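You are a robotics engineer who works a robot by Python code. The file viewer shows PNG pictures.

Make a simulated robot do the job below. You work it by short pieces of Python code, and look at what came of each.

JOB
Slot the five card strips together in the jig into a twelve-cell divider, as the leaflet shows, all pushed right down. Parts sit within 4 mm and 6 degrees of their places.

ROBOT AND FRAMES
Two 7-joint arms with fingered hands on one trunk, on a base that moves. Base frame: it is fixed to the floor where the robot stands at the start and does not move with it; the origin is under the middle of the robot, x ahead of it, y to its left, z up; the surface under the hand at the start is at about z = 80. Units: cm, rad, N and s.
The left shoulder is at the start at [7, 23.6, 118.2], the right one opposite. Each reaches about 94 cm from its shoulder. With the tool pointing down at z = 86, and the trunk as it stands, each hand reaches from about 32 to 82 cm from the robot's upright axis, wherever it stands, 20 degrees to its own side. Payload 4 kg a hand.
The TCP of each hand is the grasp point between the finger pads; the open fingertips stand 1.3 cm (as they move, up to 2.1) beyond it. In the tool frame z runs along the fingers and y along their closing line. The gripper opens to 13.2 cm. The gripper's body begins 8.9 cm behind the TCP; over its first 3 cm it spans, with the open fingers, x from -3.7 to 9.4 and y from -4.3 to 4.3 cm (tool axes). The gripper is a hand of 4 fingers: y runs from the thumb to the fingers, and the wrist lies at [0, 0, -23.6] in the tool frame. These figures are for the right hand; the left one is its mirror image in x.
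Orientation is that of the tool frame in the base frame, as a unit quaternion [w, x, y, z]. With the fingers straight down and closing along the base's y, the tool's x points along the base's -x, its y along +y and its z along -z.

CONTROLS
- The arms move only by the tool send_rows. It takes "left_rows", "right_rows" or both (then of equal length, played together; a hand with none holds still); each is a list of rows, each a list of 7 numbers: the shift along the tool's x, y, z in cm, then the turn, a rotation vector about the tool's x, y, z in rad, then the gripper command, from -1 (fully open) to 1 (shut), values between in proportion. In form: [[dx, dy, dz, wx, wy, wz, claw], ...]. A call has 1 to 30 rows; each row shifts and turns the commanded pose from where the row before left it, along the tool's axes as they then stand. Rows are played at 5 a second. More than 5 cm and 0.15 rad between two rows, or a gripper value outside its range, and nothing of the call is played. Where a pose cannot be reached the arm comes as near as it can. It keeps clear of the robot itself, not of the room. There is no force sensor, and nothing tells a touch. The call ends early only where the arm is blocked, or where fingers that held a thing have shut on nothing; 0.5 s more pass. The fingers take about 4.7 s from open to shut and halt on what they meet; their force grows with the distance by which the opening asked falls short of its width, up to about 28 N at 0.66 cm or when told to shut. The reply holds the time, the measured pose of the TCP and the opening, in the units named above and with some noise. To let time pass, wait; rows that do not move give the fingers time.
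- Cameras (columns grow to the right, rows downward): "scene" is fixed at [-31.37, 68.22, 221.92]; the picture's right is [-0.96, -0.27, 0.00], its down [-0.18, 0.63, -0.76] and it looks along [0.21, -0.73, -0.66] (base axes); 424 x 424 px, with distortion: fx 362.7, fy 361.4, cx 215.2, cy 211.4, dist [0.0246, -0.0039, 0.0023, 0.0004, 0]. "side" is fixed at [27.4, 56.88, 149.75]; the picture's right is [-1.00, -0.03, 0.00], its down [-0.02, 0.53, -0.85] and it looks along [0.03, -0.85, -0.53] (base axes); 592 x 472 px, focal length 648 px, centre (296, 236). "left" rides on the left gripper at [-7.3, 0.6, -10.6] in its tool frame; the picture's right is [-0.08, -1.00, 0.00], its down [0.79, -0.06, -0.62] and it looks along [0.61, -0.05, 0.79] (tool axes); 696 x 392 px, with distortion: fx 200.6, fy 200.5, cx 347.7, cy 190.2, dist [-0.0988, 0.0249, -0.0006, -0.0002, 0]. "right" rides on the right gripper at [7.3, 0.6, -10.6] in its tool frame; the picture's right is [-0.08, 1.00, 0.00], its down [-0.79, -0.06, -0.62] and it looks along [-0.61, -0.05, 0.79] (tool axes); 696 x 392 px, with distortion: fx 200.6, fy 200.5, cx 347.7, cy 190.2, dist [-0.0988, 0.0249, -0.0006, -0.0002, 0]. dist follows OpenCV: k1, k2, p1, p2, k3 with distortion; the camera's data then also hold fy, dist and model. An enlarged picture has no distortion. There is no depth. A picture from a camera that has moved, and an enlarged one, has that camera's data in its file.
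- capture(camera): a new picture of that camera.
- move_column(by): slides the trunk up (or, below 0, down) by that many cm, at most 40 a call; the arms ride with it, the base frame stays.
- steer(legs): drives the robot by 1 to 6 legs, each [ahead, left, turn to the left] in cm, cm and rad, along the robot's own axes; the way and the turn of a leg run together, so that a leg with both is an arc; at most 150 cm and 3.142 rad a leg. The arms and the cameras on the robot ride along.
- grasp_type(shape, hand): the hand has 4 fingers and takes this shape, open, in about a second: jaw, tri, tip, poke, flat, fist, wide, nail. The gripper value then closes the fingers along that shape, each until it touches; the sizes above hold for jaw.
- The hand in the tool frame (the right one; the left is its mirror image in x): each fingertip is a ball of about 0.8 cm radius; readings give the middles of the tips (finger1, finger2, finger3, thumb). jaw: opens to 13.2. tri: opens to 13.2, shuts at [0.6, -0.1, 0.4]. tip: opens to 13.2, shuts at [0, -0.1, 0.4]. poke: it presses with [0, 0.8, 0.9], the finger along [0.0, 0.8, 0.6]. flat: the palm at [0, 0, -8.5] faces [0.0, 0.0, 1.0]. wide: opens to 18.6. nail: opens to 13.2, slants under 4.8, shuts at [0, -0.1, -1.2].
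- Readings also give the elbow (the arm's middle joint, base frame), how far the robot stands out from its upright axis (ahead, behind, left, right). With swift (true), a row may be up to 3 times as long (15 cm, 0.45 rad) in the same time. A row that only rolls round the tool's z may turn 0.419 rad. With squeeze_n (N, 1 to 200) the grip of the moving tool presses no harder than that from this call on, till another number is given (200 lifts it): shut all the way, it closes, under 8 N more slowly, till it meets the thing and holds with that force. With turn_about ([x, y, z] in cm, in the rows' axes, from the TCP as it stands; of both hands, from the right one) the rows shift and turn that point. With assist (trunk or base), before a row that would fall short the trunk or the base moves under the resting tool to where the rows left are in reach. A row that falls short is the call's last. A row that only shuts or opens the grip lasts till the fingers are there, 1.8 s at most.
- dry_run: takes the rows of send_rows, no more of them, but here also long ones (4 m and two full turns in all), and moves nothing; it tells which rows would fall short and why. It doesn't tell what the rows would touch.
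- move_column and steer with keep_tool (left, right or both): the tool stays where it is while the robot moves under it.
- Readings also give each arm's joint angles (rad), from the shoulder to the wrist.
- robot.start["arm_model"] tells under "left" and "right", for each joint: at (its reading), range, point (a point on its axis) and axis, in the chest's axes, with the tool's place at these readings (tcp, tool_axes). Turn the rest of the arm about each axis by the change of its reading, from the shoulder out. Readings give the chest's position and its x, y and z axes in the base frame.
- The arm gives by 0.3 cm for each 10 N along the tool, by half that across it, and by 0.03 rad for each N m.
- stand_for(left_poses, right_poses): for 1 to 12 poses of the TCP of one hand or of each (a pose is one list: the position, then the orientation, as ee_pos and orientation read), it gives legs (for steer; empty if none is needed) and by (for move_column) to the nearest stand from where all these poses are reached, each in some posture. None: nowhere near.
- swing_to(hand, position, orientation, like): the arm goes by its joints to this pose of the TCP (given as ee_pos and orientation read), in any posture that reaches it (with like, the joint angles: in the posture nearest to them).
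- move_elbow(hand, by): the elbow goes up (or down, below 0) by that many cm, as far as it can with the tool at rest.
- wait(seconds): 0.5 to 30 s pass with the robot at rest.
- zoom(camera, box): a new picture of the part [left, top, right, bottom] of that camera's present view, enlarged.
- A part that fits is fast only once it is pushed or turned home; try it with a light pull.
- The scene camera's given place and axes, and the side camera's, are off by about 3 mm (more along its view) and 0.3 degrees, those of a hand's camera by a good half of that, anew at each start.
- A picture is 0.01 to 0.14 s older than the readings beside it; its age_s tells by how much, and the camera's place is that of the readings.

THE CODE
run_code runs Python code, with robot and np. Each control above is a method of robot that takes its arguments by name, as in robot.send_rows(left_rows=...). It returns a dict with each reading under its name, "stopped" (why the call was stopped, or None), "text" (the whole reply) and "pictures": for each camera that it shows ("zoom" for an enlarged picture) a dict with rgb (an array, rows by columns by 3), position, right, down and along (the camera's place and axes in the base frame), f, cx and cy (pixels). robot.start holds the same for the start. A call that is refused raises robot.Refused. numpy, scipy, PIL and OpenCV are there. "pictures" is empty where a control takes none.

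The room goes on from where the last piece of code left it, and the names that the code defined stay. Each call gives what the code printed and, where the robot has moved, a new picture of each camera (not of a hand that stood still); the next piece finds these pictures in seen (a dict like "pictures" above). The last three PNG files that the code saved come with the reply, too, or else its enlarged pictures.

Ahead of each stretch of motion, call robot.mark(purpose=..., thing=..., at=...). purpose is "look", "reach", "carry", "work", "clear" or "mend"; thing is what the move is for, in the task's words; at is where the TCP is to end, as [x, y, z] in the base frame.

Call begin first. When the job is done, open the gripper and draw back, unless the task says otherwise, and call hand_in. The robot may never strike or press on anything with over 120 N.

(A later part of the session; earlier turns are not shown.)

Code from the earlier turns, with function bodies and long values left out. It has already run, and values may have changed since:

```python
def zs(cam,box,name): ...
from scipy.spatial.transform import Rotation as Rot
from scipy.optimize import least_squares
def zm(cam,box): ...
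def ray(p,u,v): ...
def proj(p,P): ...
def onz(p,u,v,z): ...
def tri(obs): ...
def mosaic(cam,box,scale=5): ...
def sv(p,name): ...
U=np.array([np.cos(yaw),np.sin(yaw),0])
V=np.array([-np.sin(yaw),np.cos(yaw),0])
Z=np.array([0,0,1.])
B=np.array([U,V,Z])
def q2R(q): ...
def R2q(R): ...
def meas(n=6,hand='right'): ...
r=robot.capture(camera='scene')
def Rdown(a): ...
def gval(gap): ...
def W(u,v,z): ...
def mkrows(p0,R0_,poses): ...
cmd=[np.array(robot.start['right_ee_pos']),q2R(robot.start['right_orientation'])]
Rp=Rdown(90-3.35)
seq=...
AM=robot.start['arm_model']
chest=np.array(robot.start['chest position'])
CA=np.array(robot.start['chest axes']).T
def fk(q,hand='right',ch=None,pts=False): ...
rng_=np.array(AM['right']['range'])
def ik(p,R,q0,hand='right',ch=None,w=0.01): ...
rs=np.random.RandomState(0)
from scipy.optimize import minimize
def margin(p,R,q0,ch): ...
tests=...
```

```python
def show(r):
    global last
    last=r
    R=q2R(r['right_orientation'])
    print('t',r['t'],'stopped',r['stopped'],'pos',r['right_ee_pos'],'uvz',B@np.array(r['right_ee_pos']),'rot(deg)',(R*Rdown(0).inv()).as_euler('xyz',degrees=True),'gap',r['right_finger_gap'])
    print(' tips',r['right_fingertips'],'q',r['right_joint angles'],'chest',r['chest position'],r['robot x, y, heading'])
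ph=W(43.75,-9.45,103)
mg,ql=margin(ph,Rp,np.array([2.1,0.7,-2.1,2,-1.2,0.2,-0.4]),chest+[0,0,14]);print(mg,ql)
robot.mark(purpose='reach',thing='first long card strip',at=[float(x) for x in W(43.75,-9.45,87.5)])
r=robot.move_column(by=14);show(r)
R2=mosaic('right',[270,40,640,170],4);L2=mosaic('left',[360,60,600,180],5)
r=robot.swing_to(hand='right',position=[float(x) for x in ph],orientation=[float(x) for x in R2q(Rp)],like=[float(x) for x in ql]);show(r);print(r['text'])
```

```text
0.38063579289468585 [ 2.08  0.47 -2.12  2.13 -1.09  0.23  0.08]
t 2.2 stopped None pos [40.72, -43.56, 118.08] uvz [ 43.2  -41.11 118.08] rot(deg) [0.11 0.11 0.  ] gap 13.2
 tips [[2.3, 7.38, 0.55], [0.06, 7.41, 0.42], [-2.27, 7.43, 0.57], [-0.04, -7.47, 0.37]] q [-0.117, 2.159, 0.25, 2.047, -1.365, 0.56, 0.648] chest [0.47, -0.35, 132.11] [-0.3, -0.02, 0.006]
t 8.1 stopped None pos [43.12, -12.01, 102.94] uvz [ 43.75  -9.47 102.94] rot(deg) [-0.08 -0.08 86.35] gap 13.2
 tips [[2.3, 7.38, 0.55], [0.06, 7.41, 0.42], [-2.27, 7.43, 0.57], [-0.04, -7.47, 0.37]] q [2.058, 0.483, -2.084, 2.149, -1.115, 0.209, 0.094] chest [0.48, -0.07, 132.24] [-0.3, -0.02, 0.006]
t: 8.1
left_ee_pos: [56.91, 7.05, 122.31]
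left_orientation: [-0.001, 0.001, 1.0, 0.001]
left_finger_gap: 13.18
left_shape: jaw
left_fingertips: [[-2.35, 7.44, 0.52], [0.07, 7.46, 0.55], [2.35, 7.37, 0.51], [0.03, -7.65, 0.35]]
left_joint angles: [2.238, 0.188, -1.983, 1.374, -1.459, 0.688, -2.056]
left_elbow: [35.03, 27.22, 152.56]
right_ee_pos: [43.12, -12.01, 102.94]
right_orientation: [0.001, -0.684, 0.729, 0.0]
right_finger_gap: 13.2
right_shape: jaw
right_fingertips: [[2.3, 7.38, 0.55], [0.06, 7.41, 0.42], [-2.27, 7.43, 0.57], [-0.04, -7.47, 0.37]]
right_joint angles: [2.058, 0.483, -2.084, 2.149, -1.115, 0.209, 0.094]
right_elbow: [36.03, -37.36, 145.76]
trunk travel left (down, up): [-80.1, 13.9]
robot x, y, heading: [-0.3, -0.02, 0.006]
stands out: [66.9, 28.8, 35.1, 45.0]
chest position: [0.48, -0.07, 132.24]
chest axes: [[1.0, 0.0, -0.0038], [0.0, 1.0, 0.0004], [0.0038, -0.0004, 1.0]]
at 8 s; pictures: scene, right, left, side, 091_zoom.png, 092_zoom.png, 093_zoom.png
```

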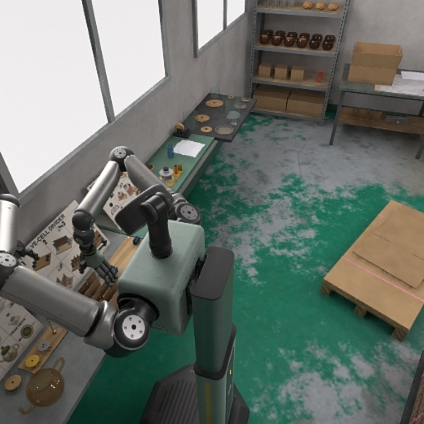

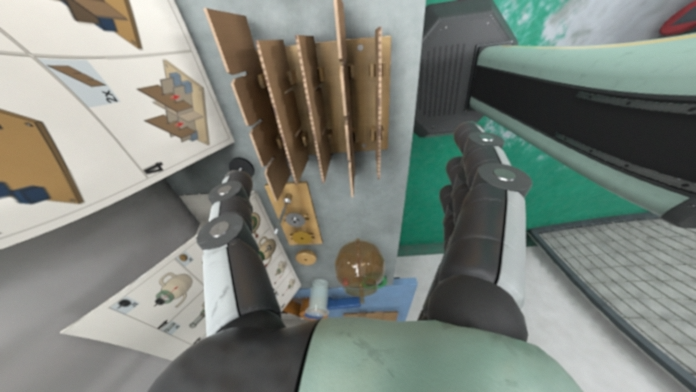

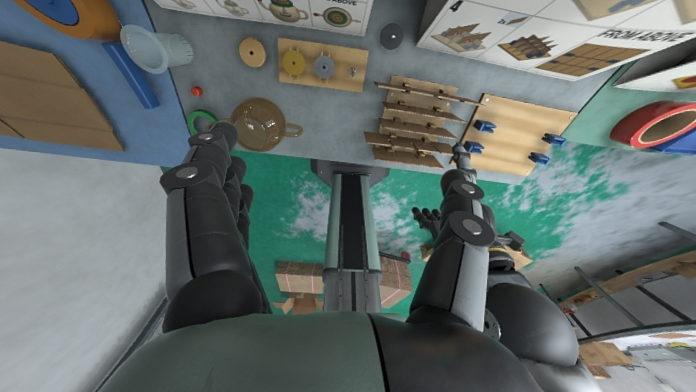

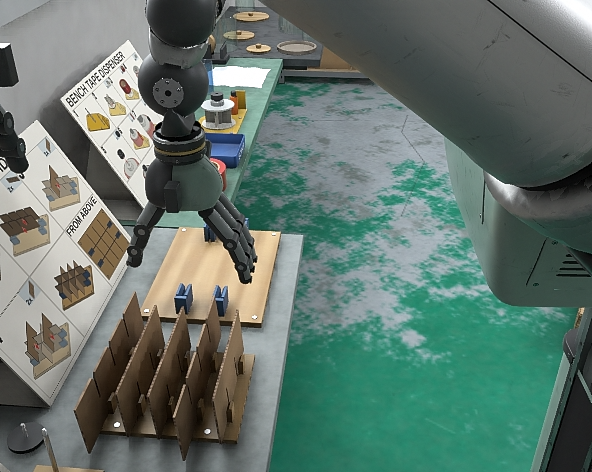

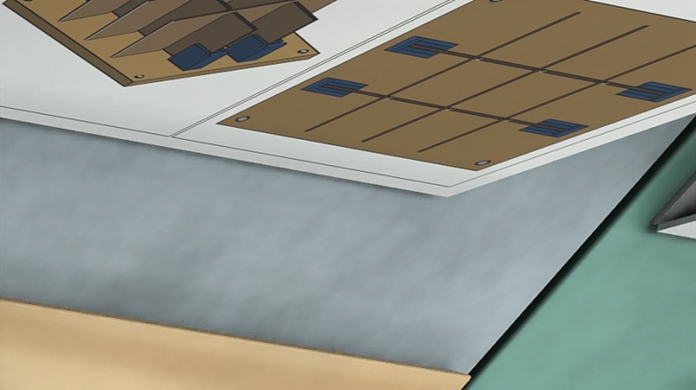

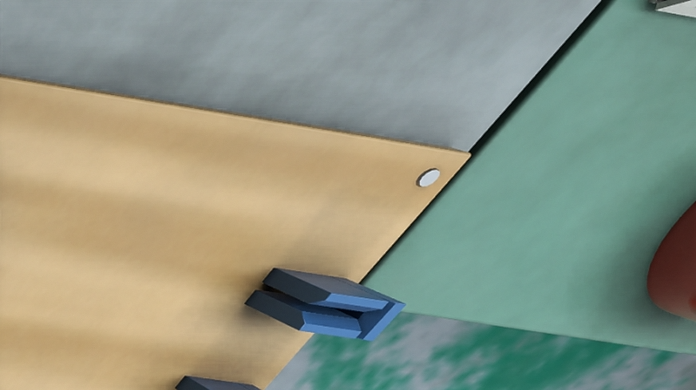

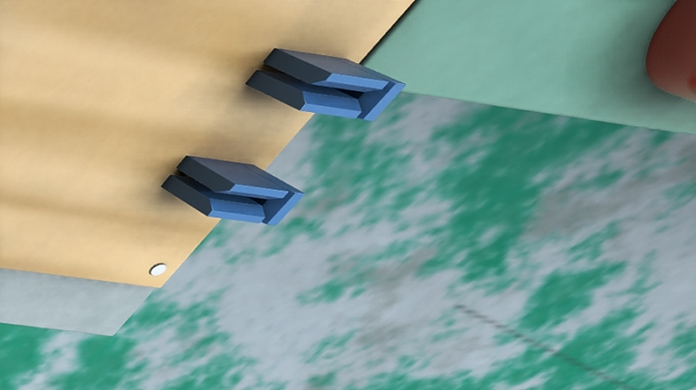

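```python
R3=mosaic('right',[200,0,410,205],5)
L3=mosaic('left',[355,65,585,185],6)
S3=mosaic('side',[110,190,300,340],6)
sv(R3,'a.png');sv(L3,'b.png');sv(S3,'c.png')
for p in (R3,L3): print({k:v for k,v in p.items() if k!='rgb'})
```

```text
{'position': array([ 42.09, -19.24, 113.55]), 'right': array([-0.99,  0.14, -0.  ]), 'down': array([0.11, 0.78, 0.62]), 'along': array([ 0.09,  0.61, -0.79]), 'f': 1003.0, 'cx': np.float64(815.5205480517071), 'cy': np.float64(1050.3761625196892)}
{'position': array([ 64.23,   7.54, 132.8 ]), 'right': array([ 0.08, -1.  , -0.  ]), 'down': array([-0.78, -0.06,  0.62]), 'along': array([-0.62, -0.05, -0.79]), 'f': 1203.6, 'cx': np.float64(-43.9077775864845), 'cy': np.float64(830.2040062939575)}
at 8 s; pictures: a.png, b.png, c.png
```

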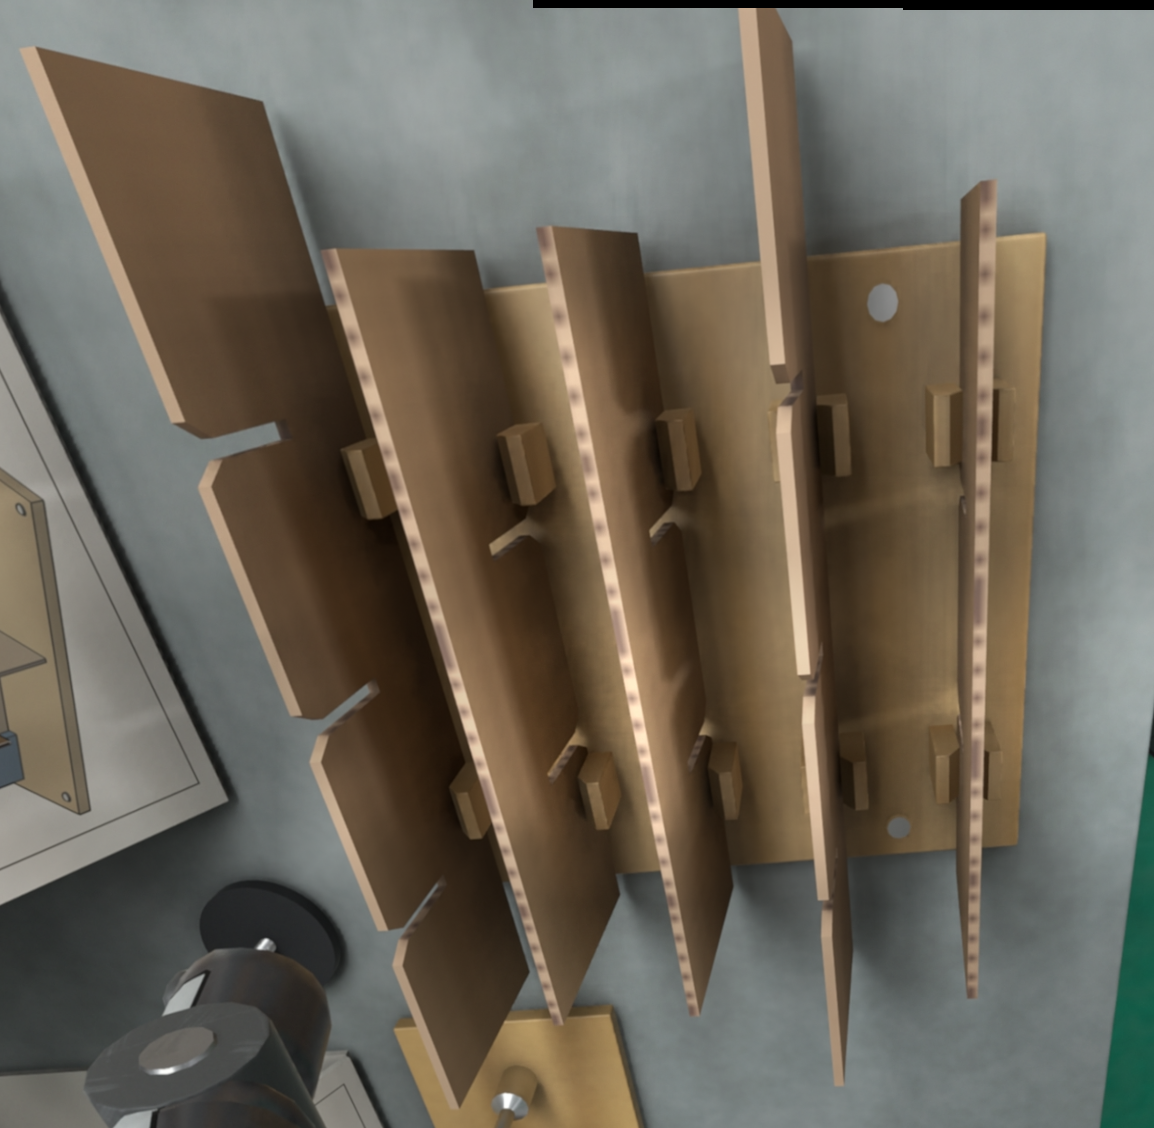

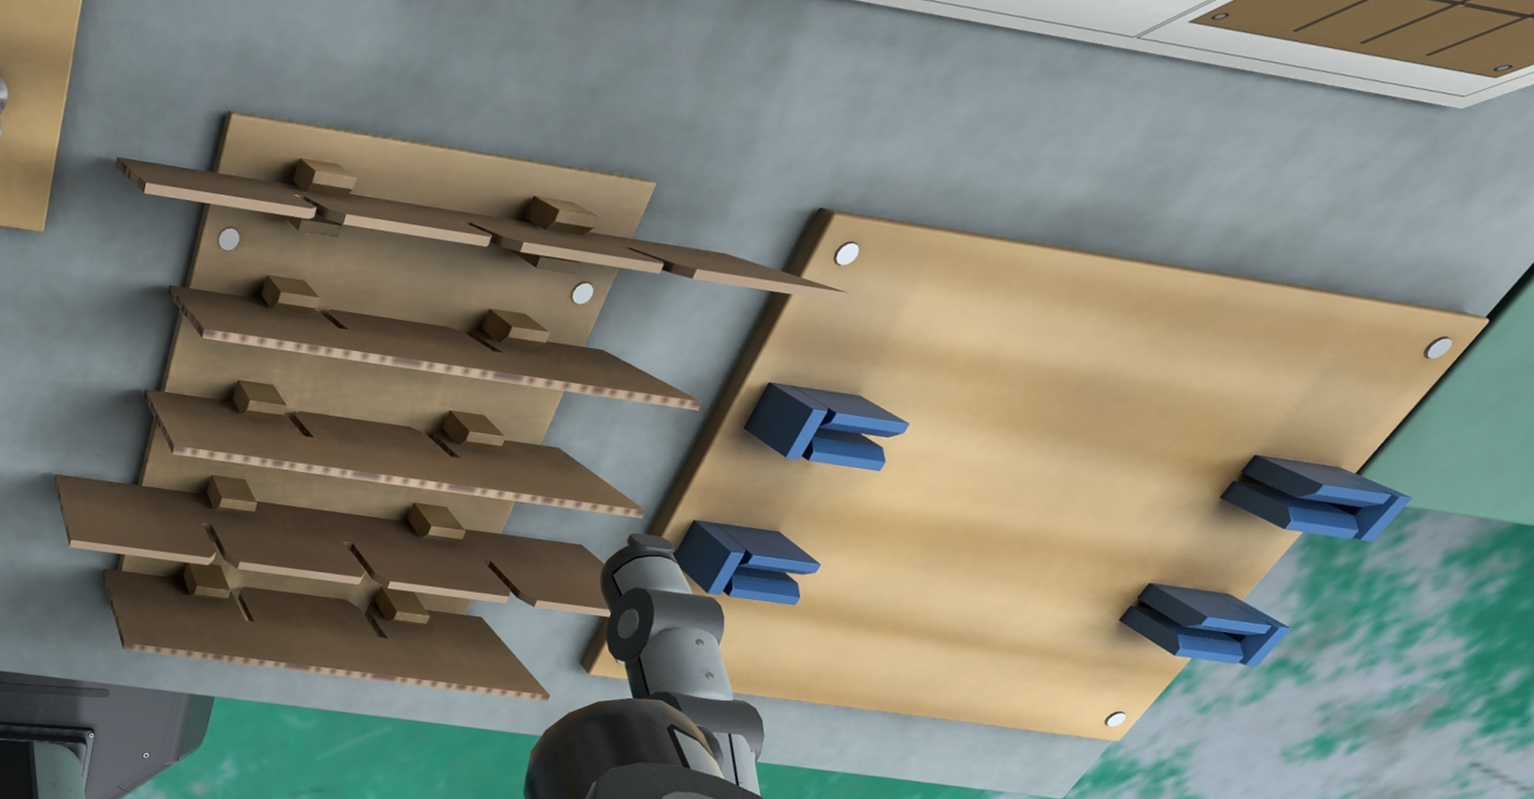

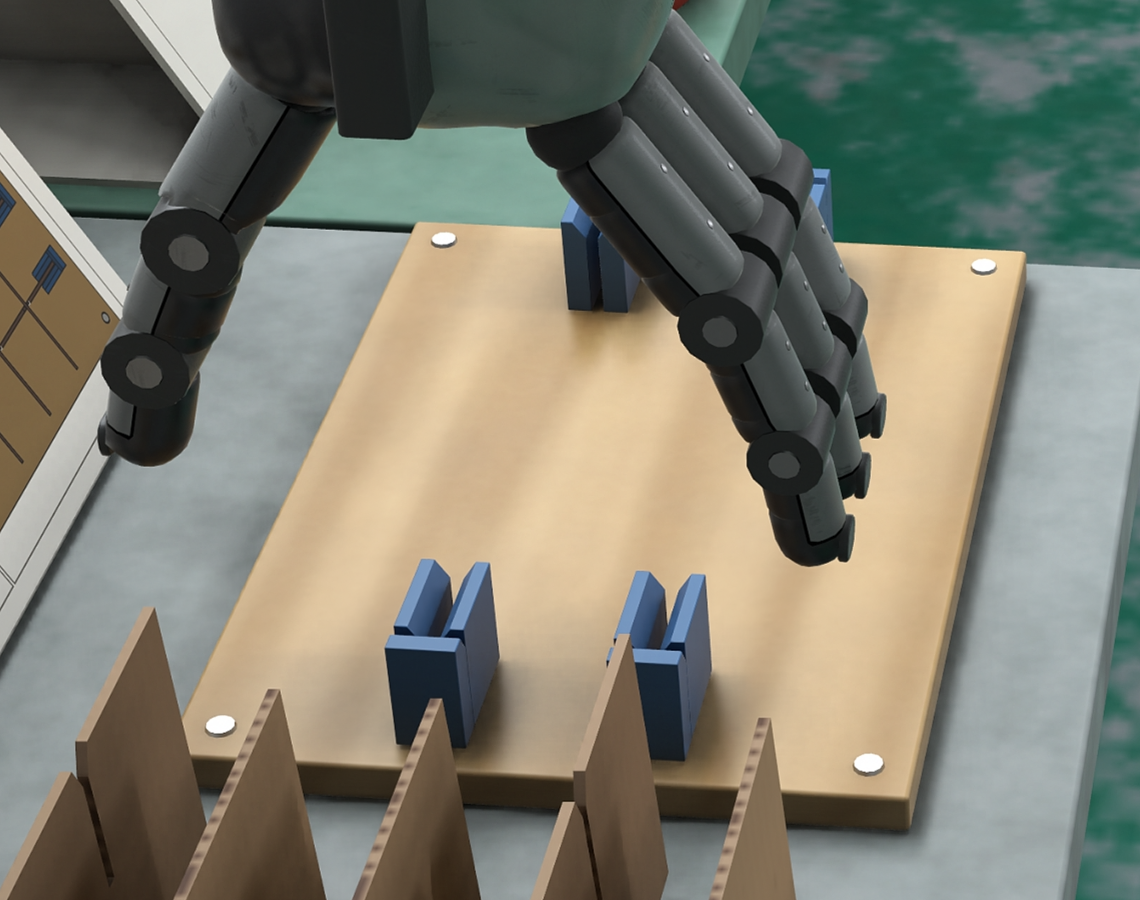

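```python
for k,(u,v) in {'A-':(28,48),'A+':(456,1108),'B-':(329,250),'B+':(559,1024),'C-':(544,227),'C+':(696,1015),'D+':(840,1085),'Ds1a':(778,366),'Ds1b':(785,424),'Ds2a':(804,674),'Ds2b':(809,722),'Ds3a':(823,899),'Ds3b':(827,936),'E-':(989,181),'E+':(971,997)}.items():
    print(k,B@onz(R3,u,v,88.8))
def onu(p,u,v,uu):
    o,d=ray(p,u,v);return B@(o+d*(uu-o@U)/(d@U))
def smooth(t): return t*t*(3-2*t)
cmd=[np.array(last['right_ee_pos']),q2R(last['right_orientation'])]
def play(poses,**kw):
    global cmd
    rows=mkrows(cmd[0],cmd[1],poses)
    r=robot.send_rows(right_rows=rows,**kw)
    cmd=[np.array(poses[-1][0],float),poses[-1][1]]
    show(r)
    print(' err uvz',B@(np.array(r['right_ee_pos'])-cmd[0]),'rot',np.degrees(B@(q2R(r['right_orientation'])*cmd[1].inv()).as_rotvec()))
    return r
def line(p1,R1_,g,n,p0=None,R0_=None,ease=True,g0=None):
    p0=cmd[0] if p0 is None else p0;R0_=cmd[1] if R0_ is None else R0_
    w=(R1_*R0_.inv()).as_rotvec();out=[]
    for i in range(1,n+1):
        s=smooth(i/n) if ease else i/n
        out.append((p0+(np.array(p1)-p0)*s,Rot.from_rotvec(w*s)*R0_,g if g0 is None else g0+(g-g0)*i/n))
    return out
r=play(line(W(43.8,-9.45,91.5),Rp,gval(2.4),18))
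S4=mosaic('side',[110,220,290,420],5);sv(S4,'a.png')
```

```text
A- [ 56.77 -20.81  88.8 ]
A+ [56.78  4.14 88.8 ]
B- [ 52.55 -17.67  88.8 ]
B+ [52.57  1.02 88.8 ]
C- [ 48.32 -17.67  88.8 ]
C+ [48.31  1.01 88.8 ]
D+ [44.11  4.15 88.8 ]
Ds1a [ 44.1  -15.13  88.8 ]
Ds1b [ 44.06 -14.11  88.8 ]
Ds2a [44.12 -8.93 88.8 ]
Ds2b [44.1  -7.74 88.8 ]
Ds3a [44.13 -2.7  88.8 ]
Ds3b [44.11 -1.48 88.8 ]
E- [ 39.88 -17.65  88.8 ]
E+ [39.94  1.   88.8 ]
t 14.2 stopped None pos [43.06, -11.98, 91.63] uvz [43.69 -9.44 91.63] rot(deg) [ 0.   -0.16 86.76] gap 2.41
 tips [[2.31, 2.05, 0.54], [0.01, 2.02, 0.52], [-2.25, 2.03, 0.44], [0.02, -2.23, 0.39]] q [1.819, 0.421, -2.204, 2.039, -0.998, -0.024, 0.023] chest [0.49, -0.07, 132.23] [-0.3, -0.02, 0.006]
 err uvz [-0.11  0.01  0.13] rot [0.16 0.   0.11]
at 14 s; pictures: scene, right, side, a.png
```

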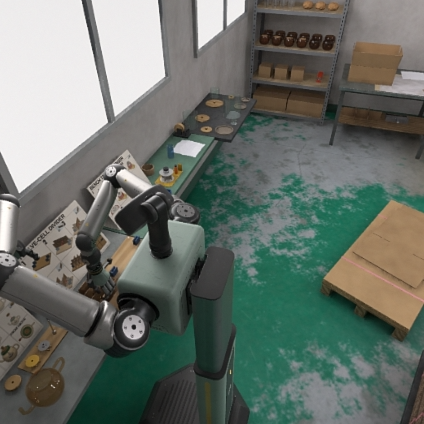

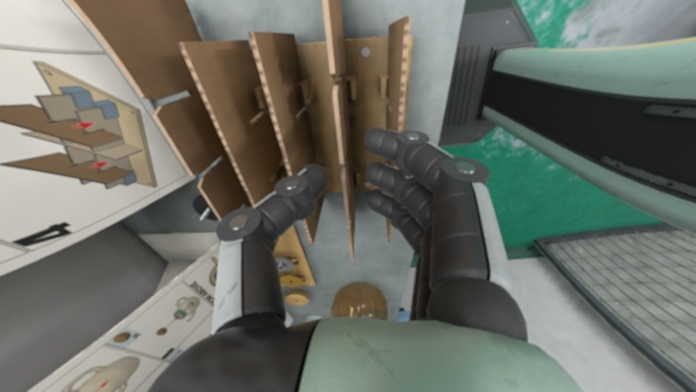

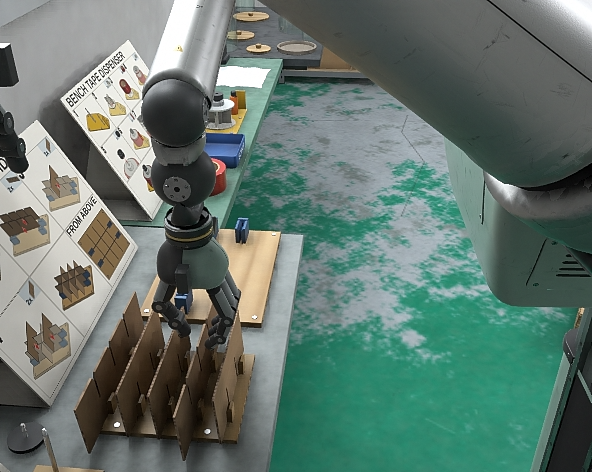

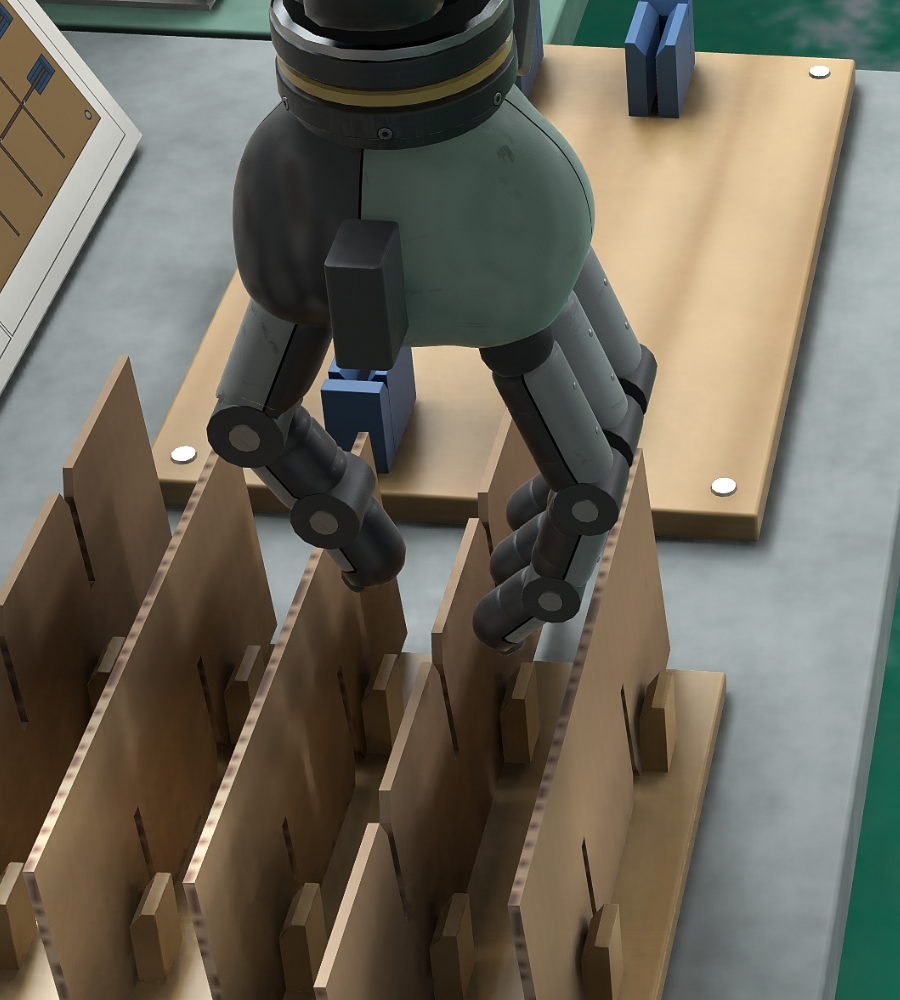

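```python
def onv(p,u,v,vv):
    o,d=ray(p,u,v);return B@(o+d*(vv-o@V)/(d@V))
tc=B@np.array(last['right_ee_pos'])
for k,(u,v,vv) in {'f dip':(549,600,-6.2),'f pip':(585,510,-6.1),'f tip':(498,621,-7.15),'f dip edge':(578,600,-6.2),'f nail':(512,652,-7.15),'t dip':(323,521,-8.35),'t pip':(243,438,-8.2),'t tip':(376,557,-9.45),'t dip edge':(290,521,-8.35),'t nail':(350,587,-9.45)}.items():
    print(k,onv(S4,u,v,vv)-tc)
# slot geometry of long strip A, seen by right camera (near face)
def onplane(p,u,v,P0,n):
    o,d=ray(p,u,v);return B@(o+d*((P0-o)@n)/(d@n))
n=U-Z*0.062
for u,v in [(184,421),(204,439),(218,459),(213,487),(286,419),(293,440),(301,715),(320,717),(331,728),(321,764),(374,682),(379,692),(262,102),(529,972)]:
    print(onplane(R3,u,v,W(56.77-0.15,0,88.8),n))
print()
for u,v in [(489,545),(494,557),(522,521),(530,533),(474,251),(620,896)]:
    print(onplane(R3,u,v,W(52.55-0.15,0,88.8),n))
R4=mosaic('right',[240,60,450,265],4);sv(R4,'a.png')
```

```text
f dip [-3.47  3.24  0.96]
f pip [-4.64  3.34  4.2 ]
f tip [-1.77  2.29 -0.74]
f dip edge [-4.25  3.24  1.03]
f nail [-2.08  2.29 -1.82]
t dip [3.16 1.09 1.38]
t pip [5.01 1.24 4.22]
t tip [ 2.15 -0.01 -0.74]
t dip edge [4.08 1.09 1.31]
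t nail [ 3.   -0.01 -1.89]
[ 56.62 -15.19  88.87]
[ 56.6  -14.81  88.42]
[ 56.58 -14.4   88.19]
[ 56.62 -13.95  88.78]
[ 56.37 -14.77  84.74]
[ 56.37 -14.33  84.76]
[56.63 -8.97 88.91]
[56.58 -8.64 88.14]
[56.56 -8.24 87.85]
[56.63 -7.69 88.89]
[56.38 -8.45 84.92]
[56.37 -8.14 84.84]
[ 56.13 -20.78  80.82]
[56.13  4.08 80.93]

[ 52.16 -11.64  84.9 ]
[ 52.15 -11.32  84.76]
[ 51.98 -11.65  81.96]
[ 51.95 -11.25  81.52]
[ 51.9  -17.65  80.79]
[51.91  1.04 80.93]
at 14 s; pictures: a.png
```

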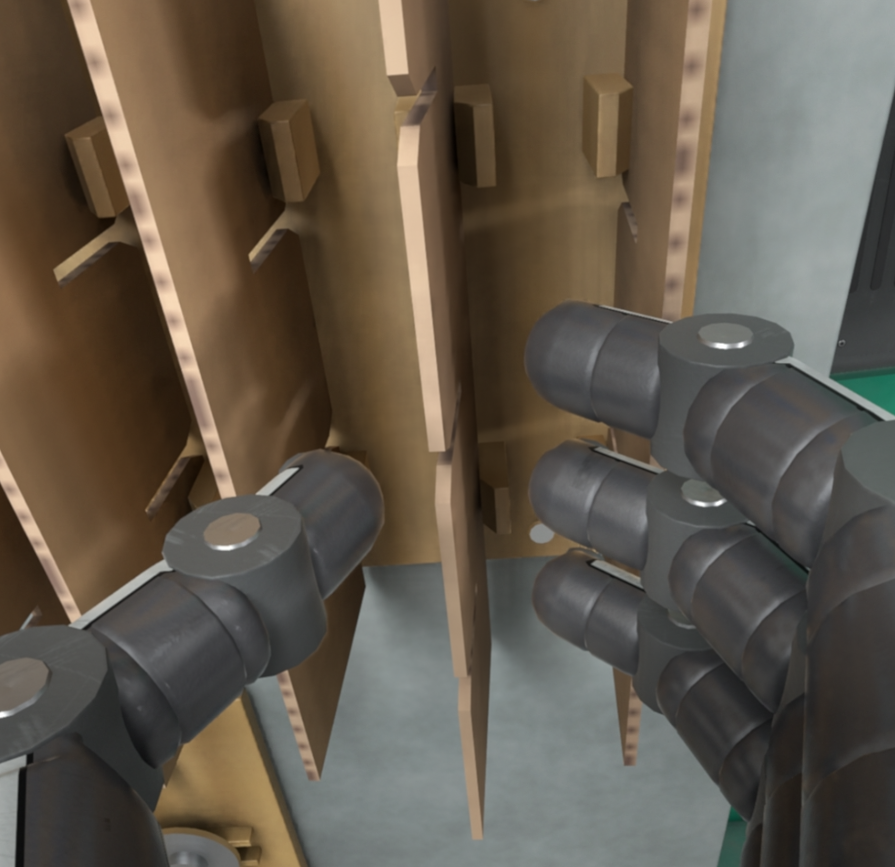

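```python
robot.mark(purpose='reach',thing='first long card strip',at=[float(x) for x in W(44.0,-9.48,88.2)])
pg=W(44.05,-9.48,88.2)
r=play(line(pg,Rp,gval(1.6),6)+[(pg,Rp,1.0)]*2,squeeze_n=15)
S5=mosaic('side',[140,270,260,400],6);sv(S5,'a.png')
R5=mosaic('right',[260,60,450,300],4);sv(R5,'b.png')
```

```text
t 17.3 stopped None pos [43.26, -11.95, 88.22] uvz [43.88 -9.4  88.22] rot(deg) [ 0.   -0.16 86.76] gap 0.01
 tips [[2.4, 0.71, 0.46], [-0.02, 0.6, 0.47], [-2.29, 0.69, 0.44], [-0.06, -0.93, 0.34]] q [1.71, 0.424, -2.182, 1.972, -1.009, -0.089, -0.031] chest [0.48, -0.07, 132.21] [-0.3, -0.02, 0.006]
 err uvz [-0.17  0.08  0.02] rot [0.16 0.   0.11]
at 17 s; pictures: scene, right, side, a.png, b.png
```

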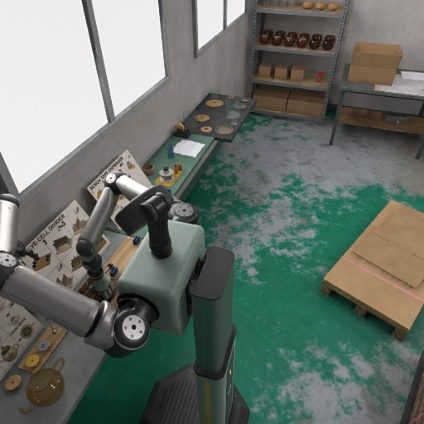

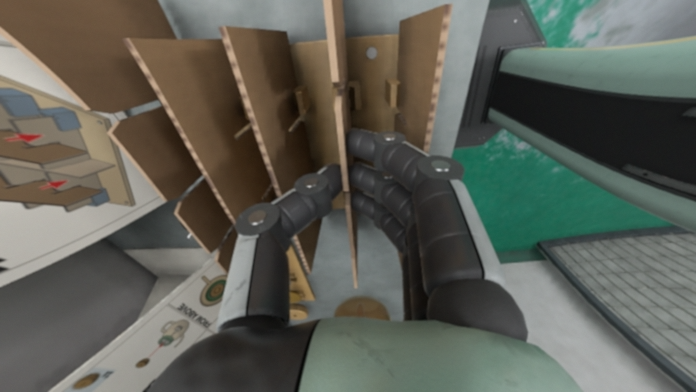

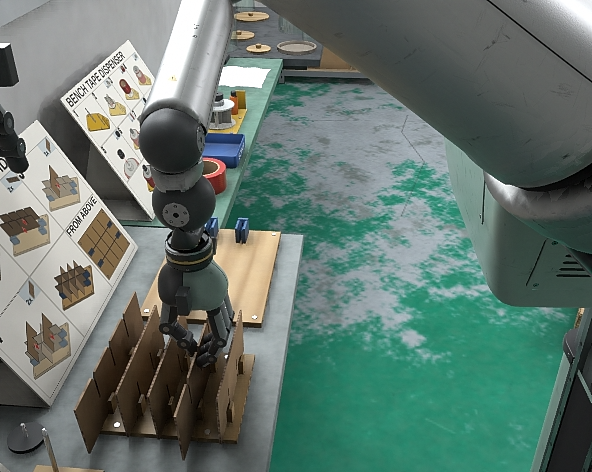

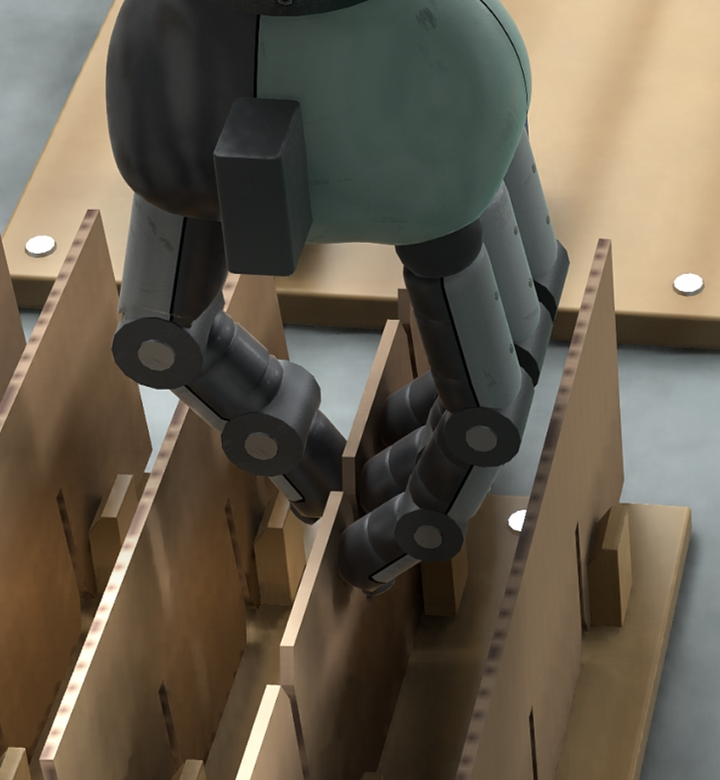

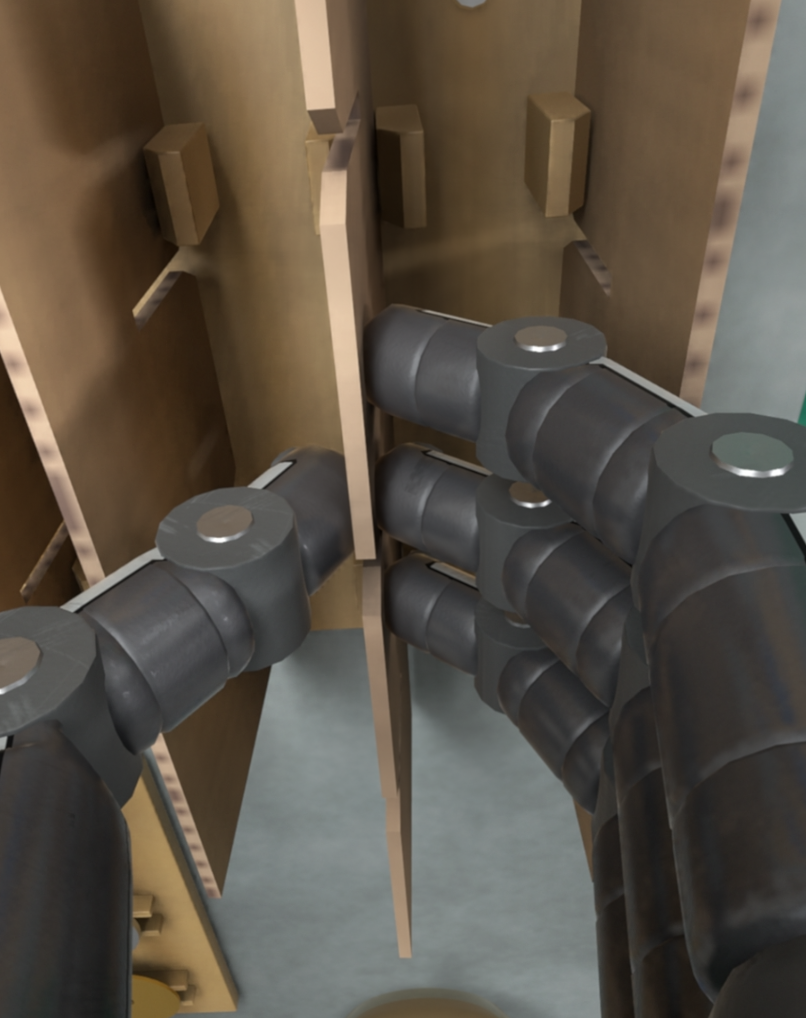

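```python
def path(wps,g,n,Rs=None,r=2.5):
    # rounded polyline through waypoints, eased at both ends
    P=[cmd[0]]+[np.array(w,float) for w in wps]
    dense=[P[0]]
    for i in range(1,len(P)-1):
        a,b,c=P[i-1],P[i],P[i+1];ri=r[i-1] if hasattr(r,'__len__') else r
        p0=b+(a-b)/np.linalg.norm(a-b)*min(ri,np.linalg.norm(a-b)*0.9 if i==1 else np.linalg.norm(a-b)/2);p2=b+(c-b)/np.linalg.norm(c-b)*min(ri,np.linalg.norm(c-b)*0.9 if i==len(P)-2 else np.linalg.norm(c-b)/2)
        dense+=[(1-t)**2*p0+2*t*(1-t)*b+t*t*p2 for t in np.linspace(0,1,10)]
    dense=np.array(dense+[P[-1]]);s=np.r_[0,np.cumsum(np.linalg.norm(np.diff(dense,axis=0),axis=1))]
    out=[]
    for i in range(1,n+1):
        f=smooth(i/n);p=np.array([np.interp(f*s[-1],s,dense[:,k]) for k in range(3)])
        if Rs is None: R=cmd[1]
        else:
            R1_,a,b=Rs;R=Rot.from_rotvec((R1_*cmd[1].inv()).as_rotvec()*float(np.clip((i/n-a)/(b-a),0,1)))*cmd[1]
        out.append((p,R,g(i/n) if callable(g) else g))
    return out
Rj=Rdown(90-3.65)
tgt=W(44.9,-39.65,93.2)
robot.mark(purpose='carry',thing='first long card strip',at=[float(x) for x in W(44.7,-39.65,88.4)])
r=play(path([W(44.1,-9.48,94.7),W(44.9,-39.65,94.7),tgt],1.0,26,(Rj,0.4,0.9),r=2.0))
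S6=mosaic('side',[150,160,290,330],6);sv(S6,'a.png')
R6=mosaic('right',[250,0,450,300],4);sv(R6,'b.png')
L6=mosaic('left',[455,85,620,195],6);sv(L6,'c.png')
```

```text
t 22.8 stopped None pos [42.48, -42.38, 93.3] uvz [ 44.88 -39.83  93.3 ] rot(deg) [ 0.07  0.25 86.76] gap 0.01
 tips [[2.4, 0.71, 0.46], [-0.02, 0.6, 0.47], [-2.29, 0.69, 0.44], [-0.06, -0.93, 0.34]] q [1.885, 1.271, -2.203, 1.953, -1.23, -0.042, -0.867] chest [0.4, -0.2, 132.35] [-0.3, -0.02, 0.006]
 err uvz [-0.02 -0.18  0.1 ] rot [-0.25  0.07  0.41]
at 23 s; pictures: scene, right, side, a.png, b.png, c.png
```

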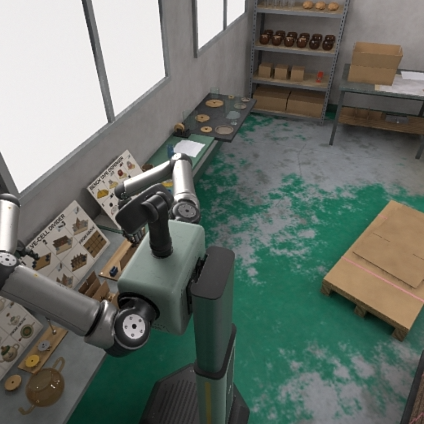

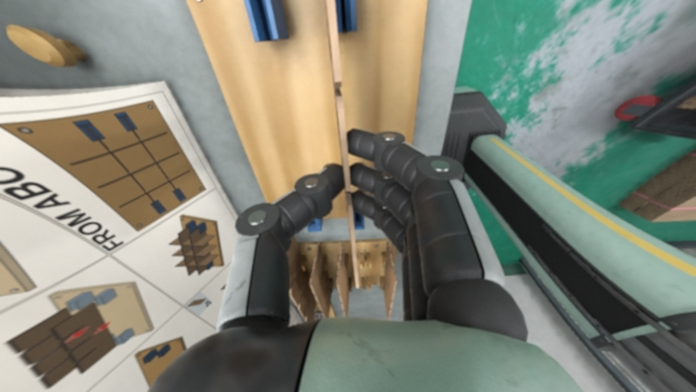

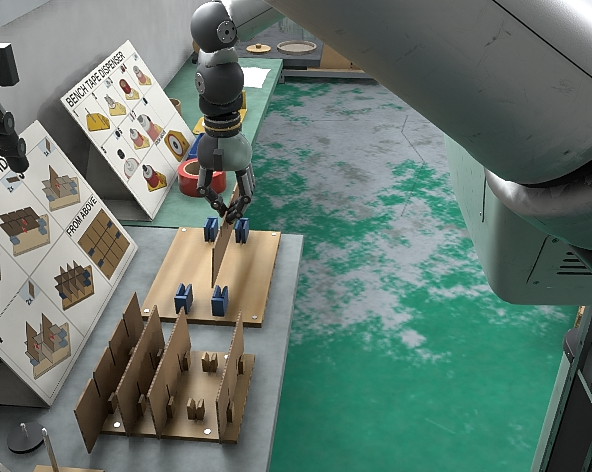

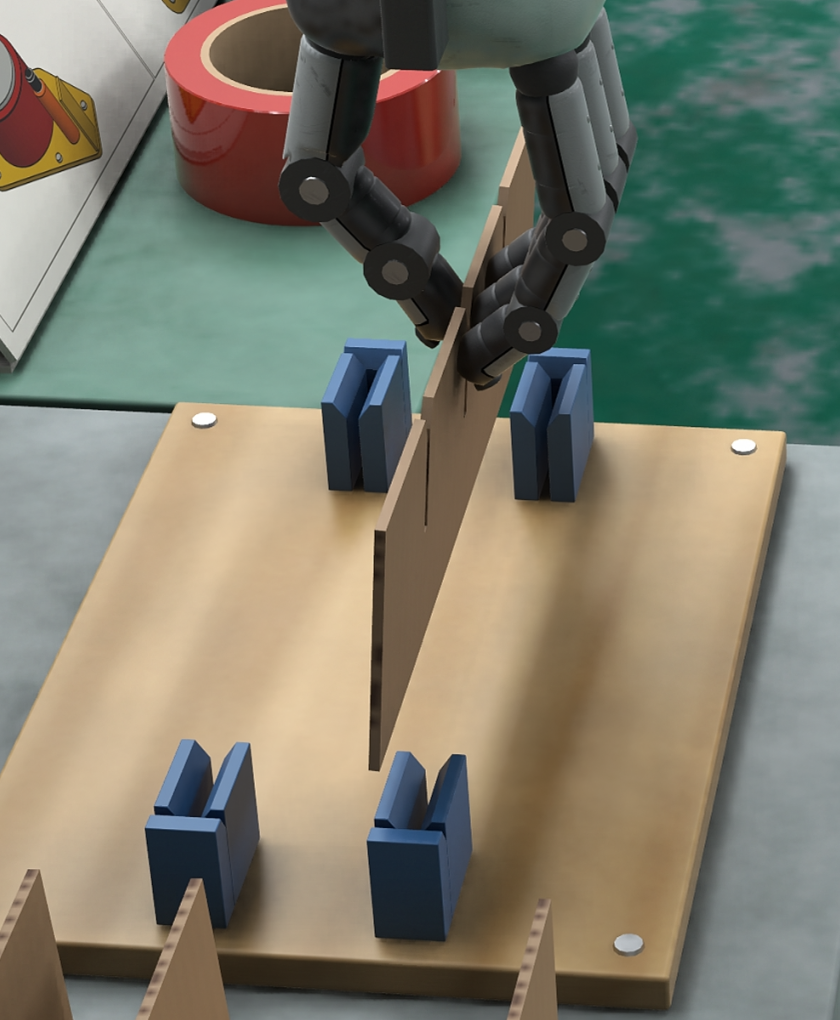

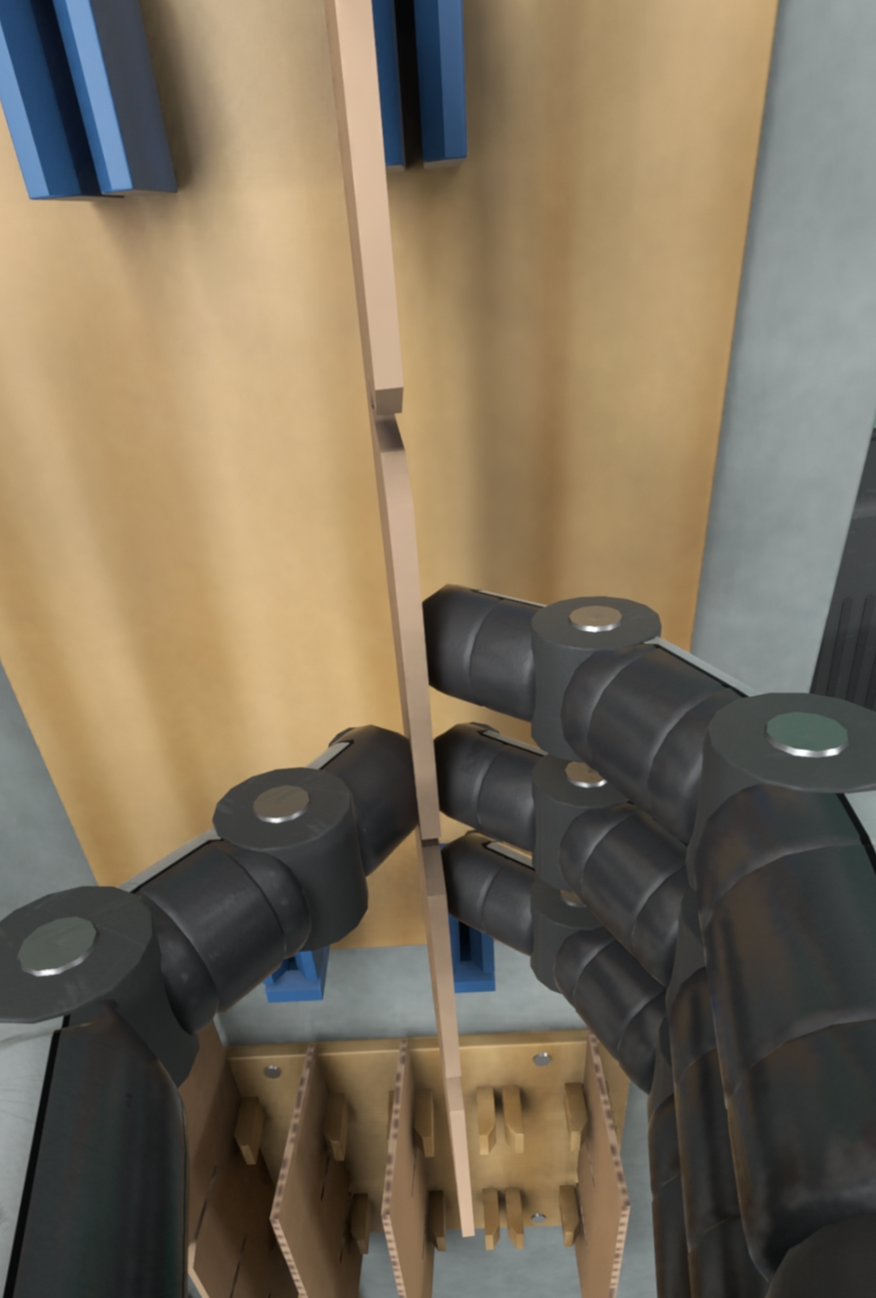

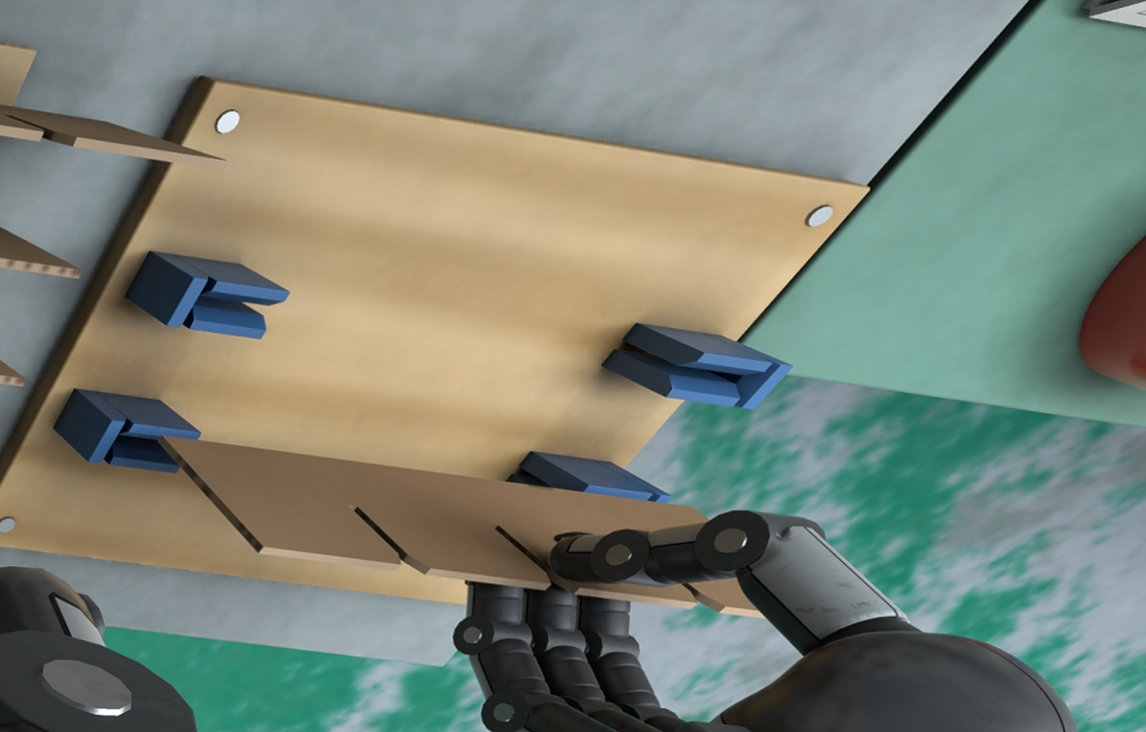

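```python
def T(d):
    out={}
    for k,o in d.items():
        X,e=tri(o);out[k]=B@X;print(k,B@X,np.array(e))
    return out
o=T({'bot+':[(S6,374,770),(L6,160,439)],
'top+':[(S6,380,531),(L6,260,550),(R6,468,1235)],
's3 +':[(S6,420,421),(L6,400,566)],
's3 -':[(S6,428,397),(L6,428,570)],
's2 +':[(S6,460,309),(L6,547,585)],
's1 +':[(S6,497,206),(L6,693,603),(R6,393,451)],
's1 -':[(S6,504,187),(L6,722,607),(R6,388,389)],
'far+ ew far':[(S6,146,827),(L6,198,279)],
'far+ ew near':[(S6,217,830),(L6,168,326)],
'near+ ew far':[(S6,368,840),(L6,115,420)],
'near+ ew near':[(S6,439,843),(L6,88,462)],
'far+ side far':[(S6,183,740),(L6,290,292)],
'near+ side far':[(S6,398,751),(L6,201,433)],
'far- ew far':[(S6,347,339),(L6,792,366)],
'far- ew near':[(S6,407,341),(L6,752,410)],
'far- side far':[(S6,321,403),(L6,705,354)],
'far- side near':[(S6,383,405),(L6,667,398)],
'J3':[(S6,204,419),(L6,820,215)],
'J1':[(S6,628,943),(L6,6,524)],
})
for u,v in [(31,199),(133,191),(467,157),(495,991),(323,999),(268,1002)]: print(B@onz(R6,u,v,84.45))
print(B@onz(S6,525,127,o['top+'][2]))
```

```text
bot+ [ 45.73 -26.16  86.1 ] [0.07 0.07]
top+ [ 44.97 -26.26  93.83] [0.12 0.04 0.1 ]
s3 + [ 45.07 -31.78  93.93] [0.05 0.05]
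s3 - [ 45.07 -32.89  94.  ] [0.02 0.02]
s2 + [ 45.08 -37.8   94.03] [0.02 0.02]
s1 + [ 45.01 -44.86  93.54] [0.27 0.22 0.13]
s1 - [ 45.02 -45.62  93.83] [0.16 0.08 0.11]
far+ ew far [ 51.91 -24.91  84.69] [0.11 0.11]
far+ ew near [ 49.93 -24.82  84.73] [0.05 0.05]
near+ ew far [ 45.74 -24.92  84.64] [0.07 0.07]
near+ ew near [ 43.75 -24.72  84.78] [0.03 0.03]
far+ side far [ 51.89 -28.9   84.7 ] [0.06 0.06]
near+ side far [ 45.7  -28.85  84.76] [0.04 0.04]
far- ew far [ 51.87 -51.19  84.95] [0.04 0.04]
far- ew near [ 49.88 -51.3   84.9 ] [0.02 0.02]
far- side far [ 51.87 -47.18  84.91] [0.08 0.08]
far- side near [ 49.88 -47.34  84.83] [0.05 0.05]
J3 [ 56.97 -51.01  81.64] [0.02 0.02]
J1 [ 38.7  -24.97  81.47] [0.02 0.02]
[ 51.84 -47.92  84.45]
[ 49.88 -47.89  84.45]
[ 43.59 -47.92  84.45]
[ 43.59 -24.88  84.45]
[ 49.84 -24.9   84.45]
[ 51.86 -24.89  84.45]
[ 45.24 -49.73  93.83]
at 23 s; pictures: none, as the robot has not moved
```

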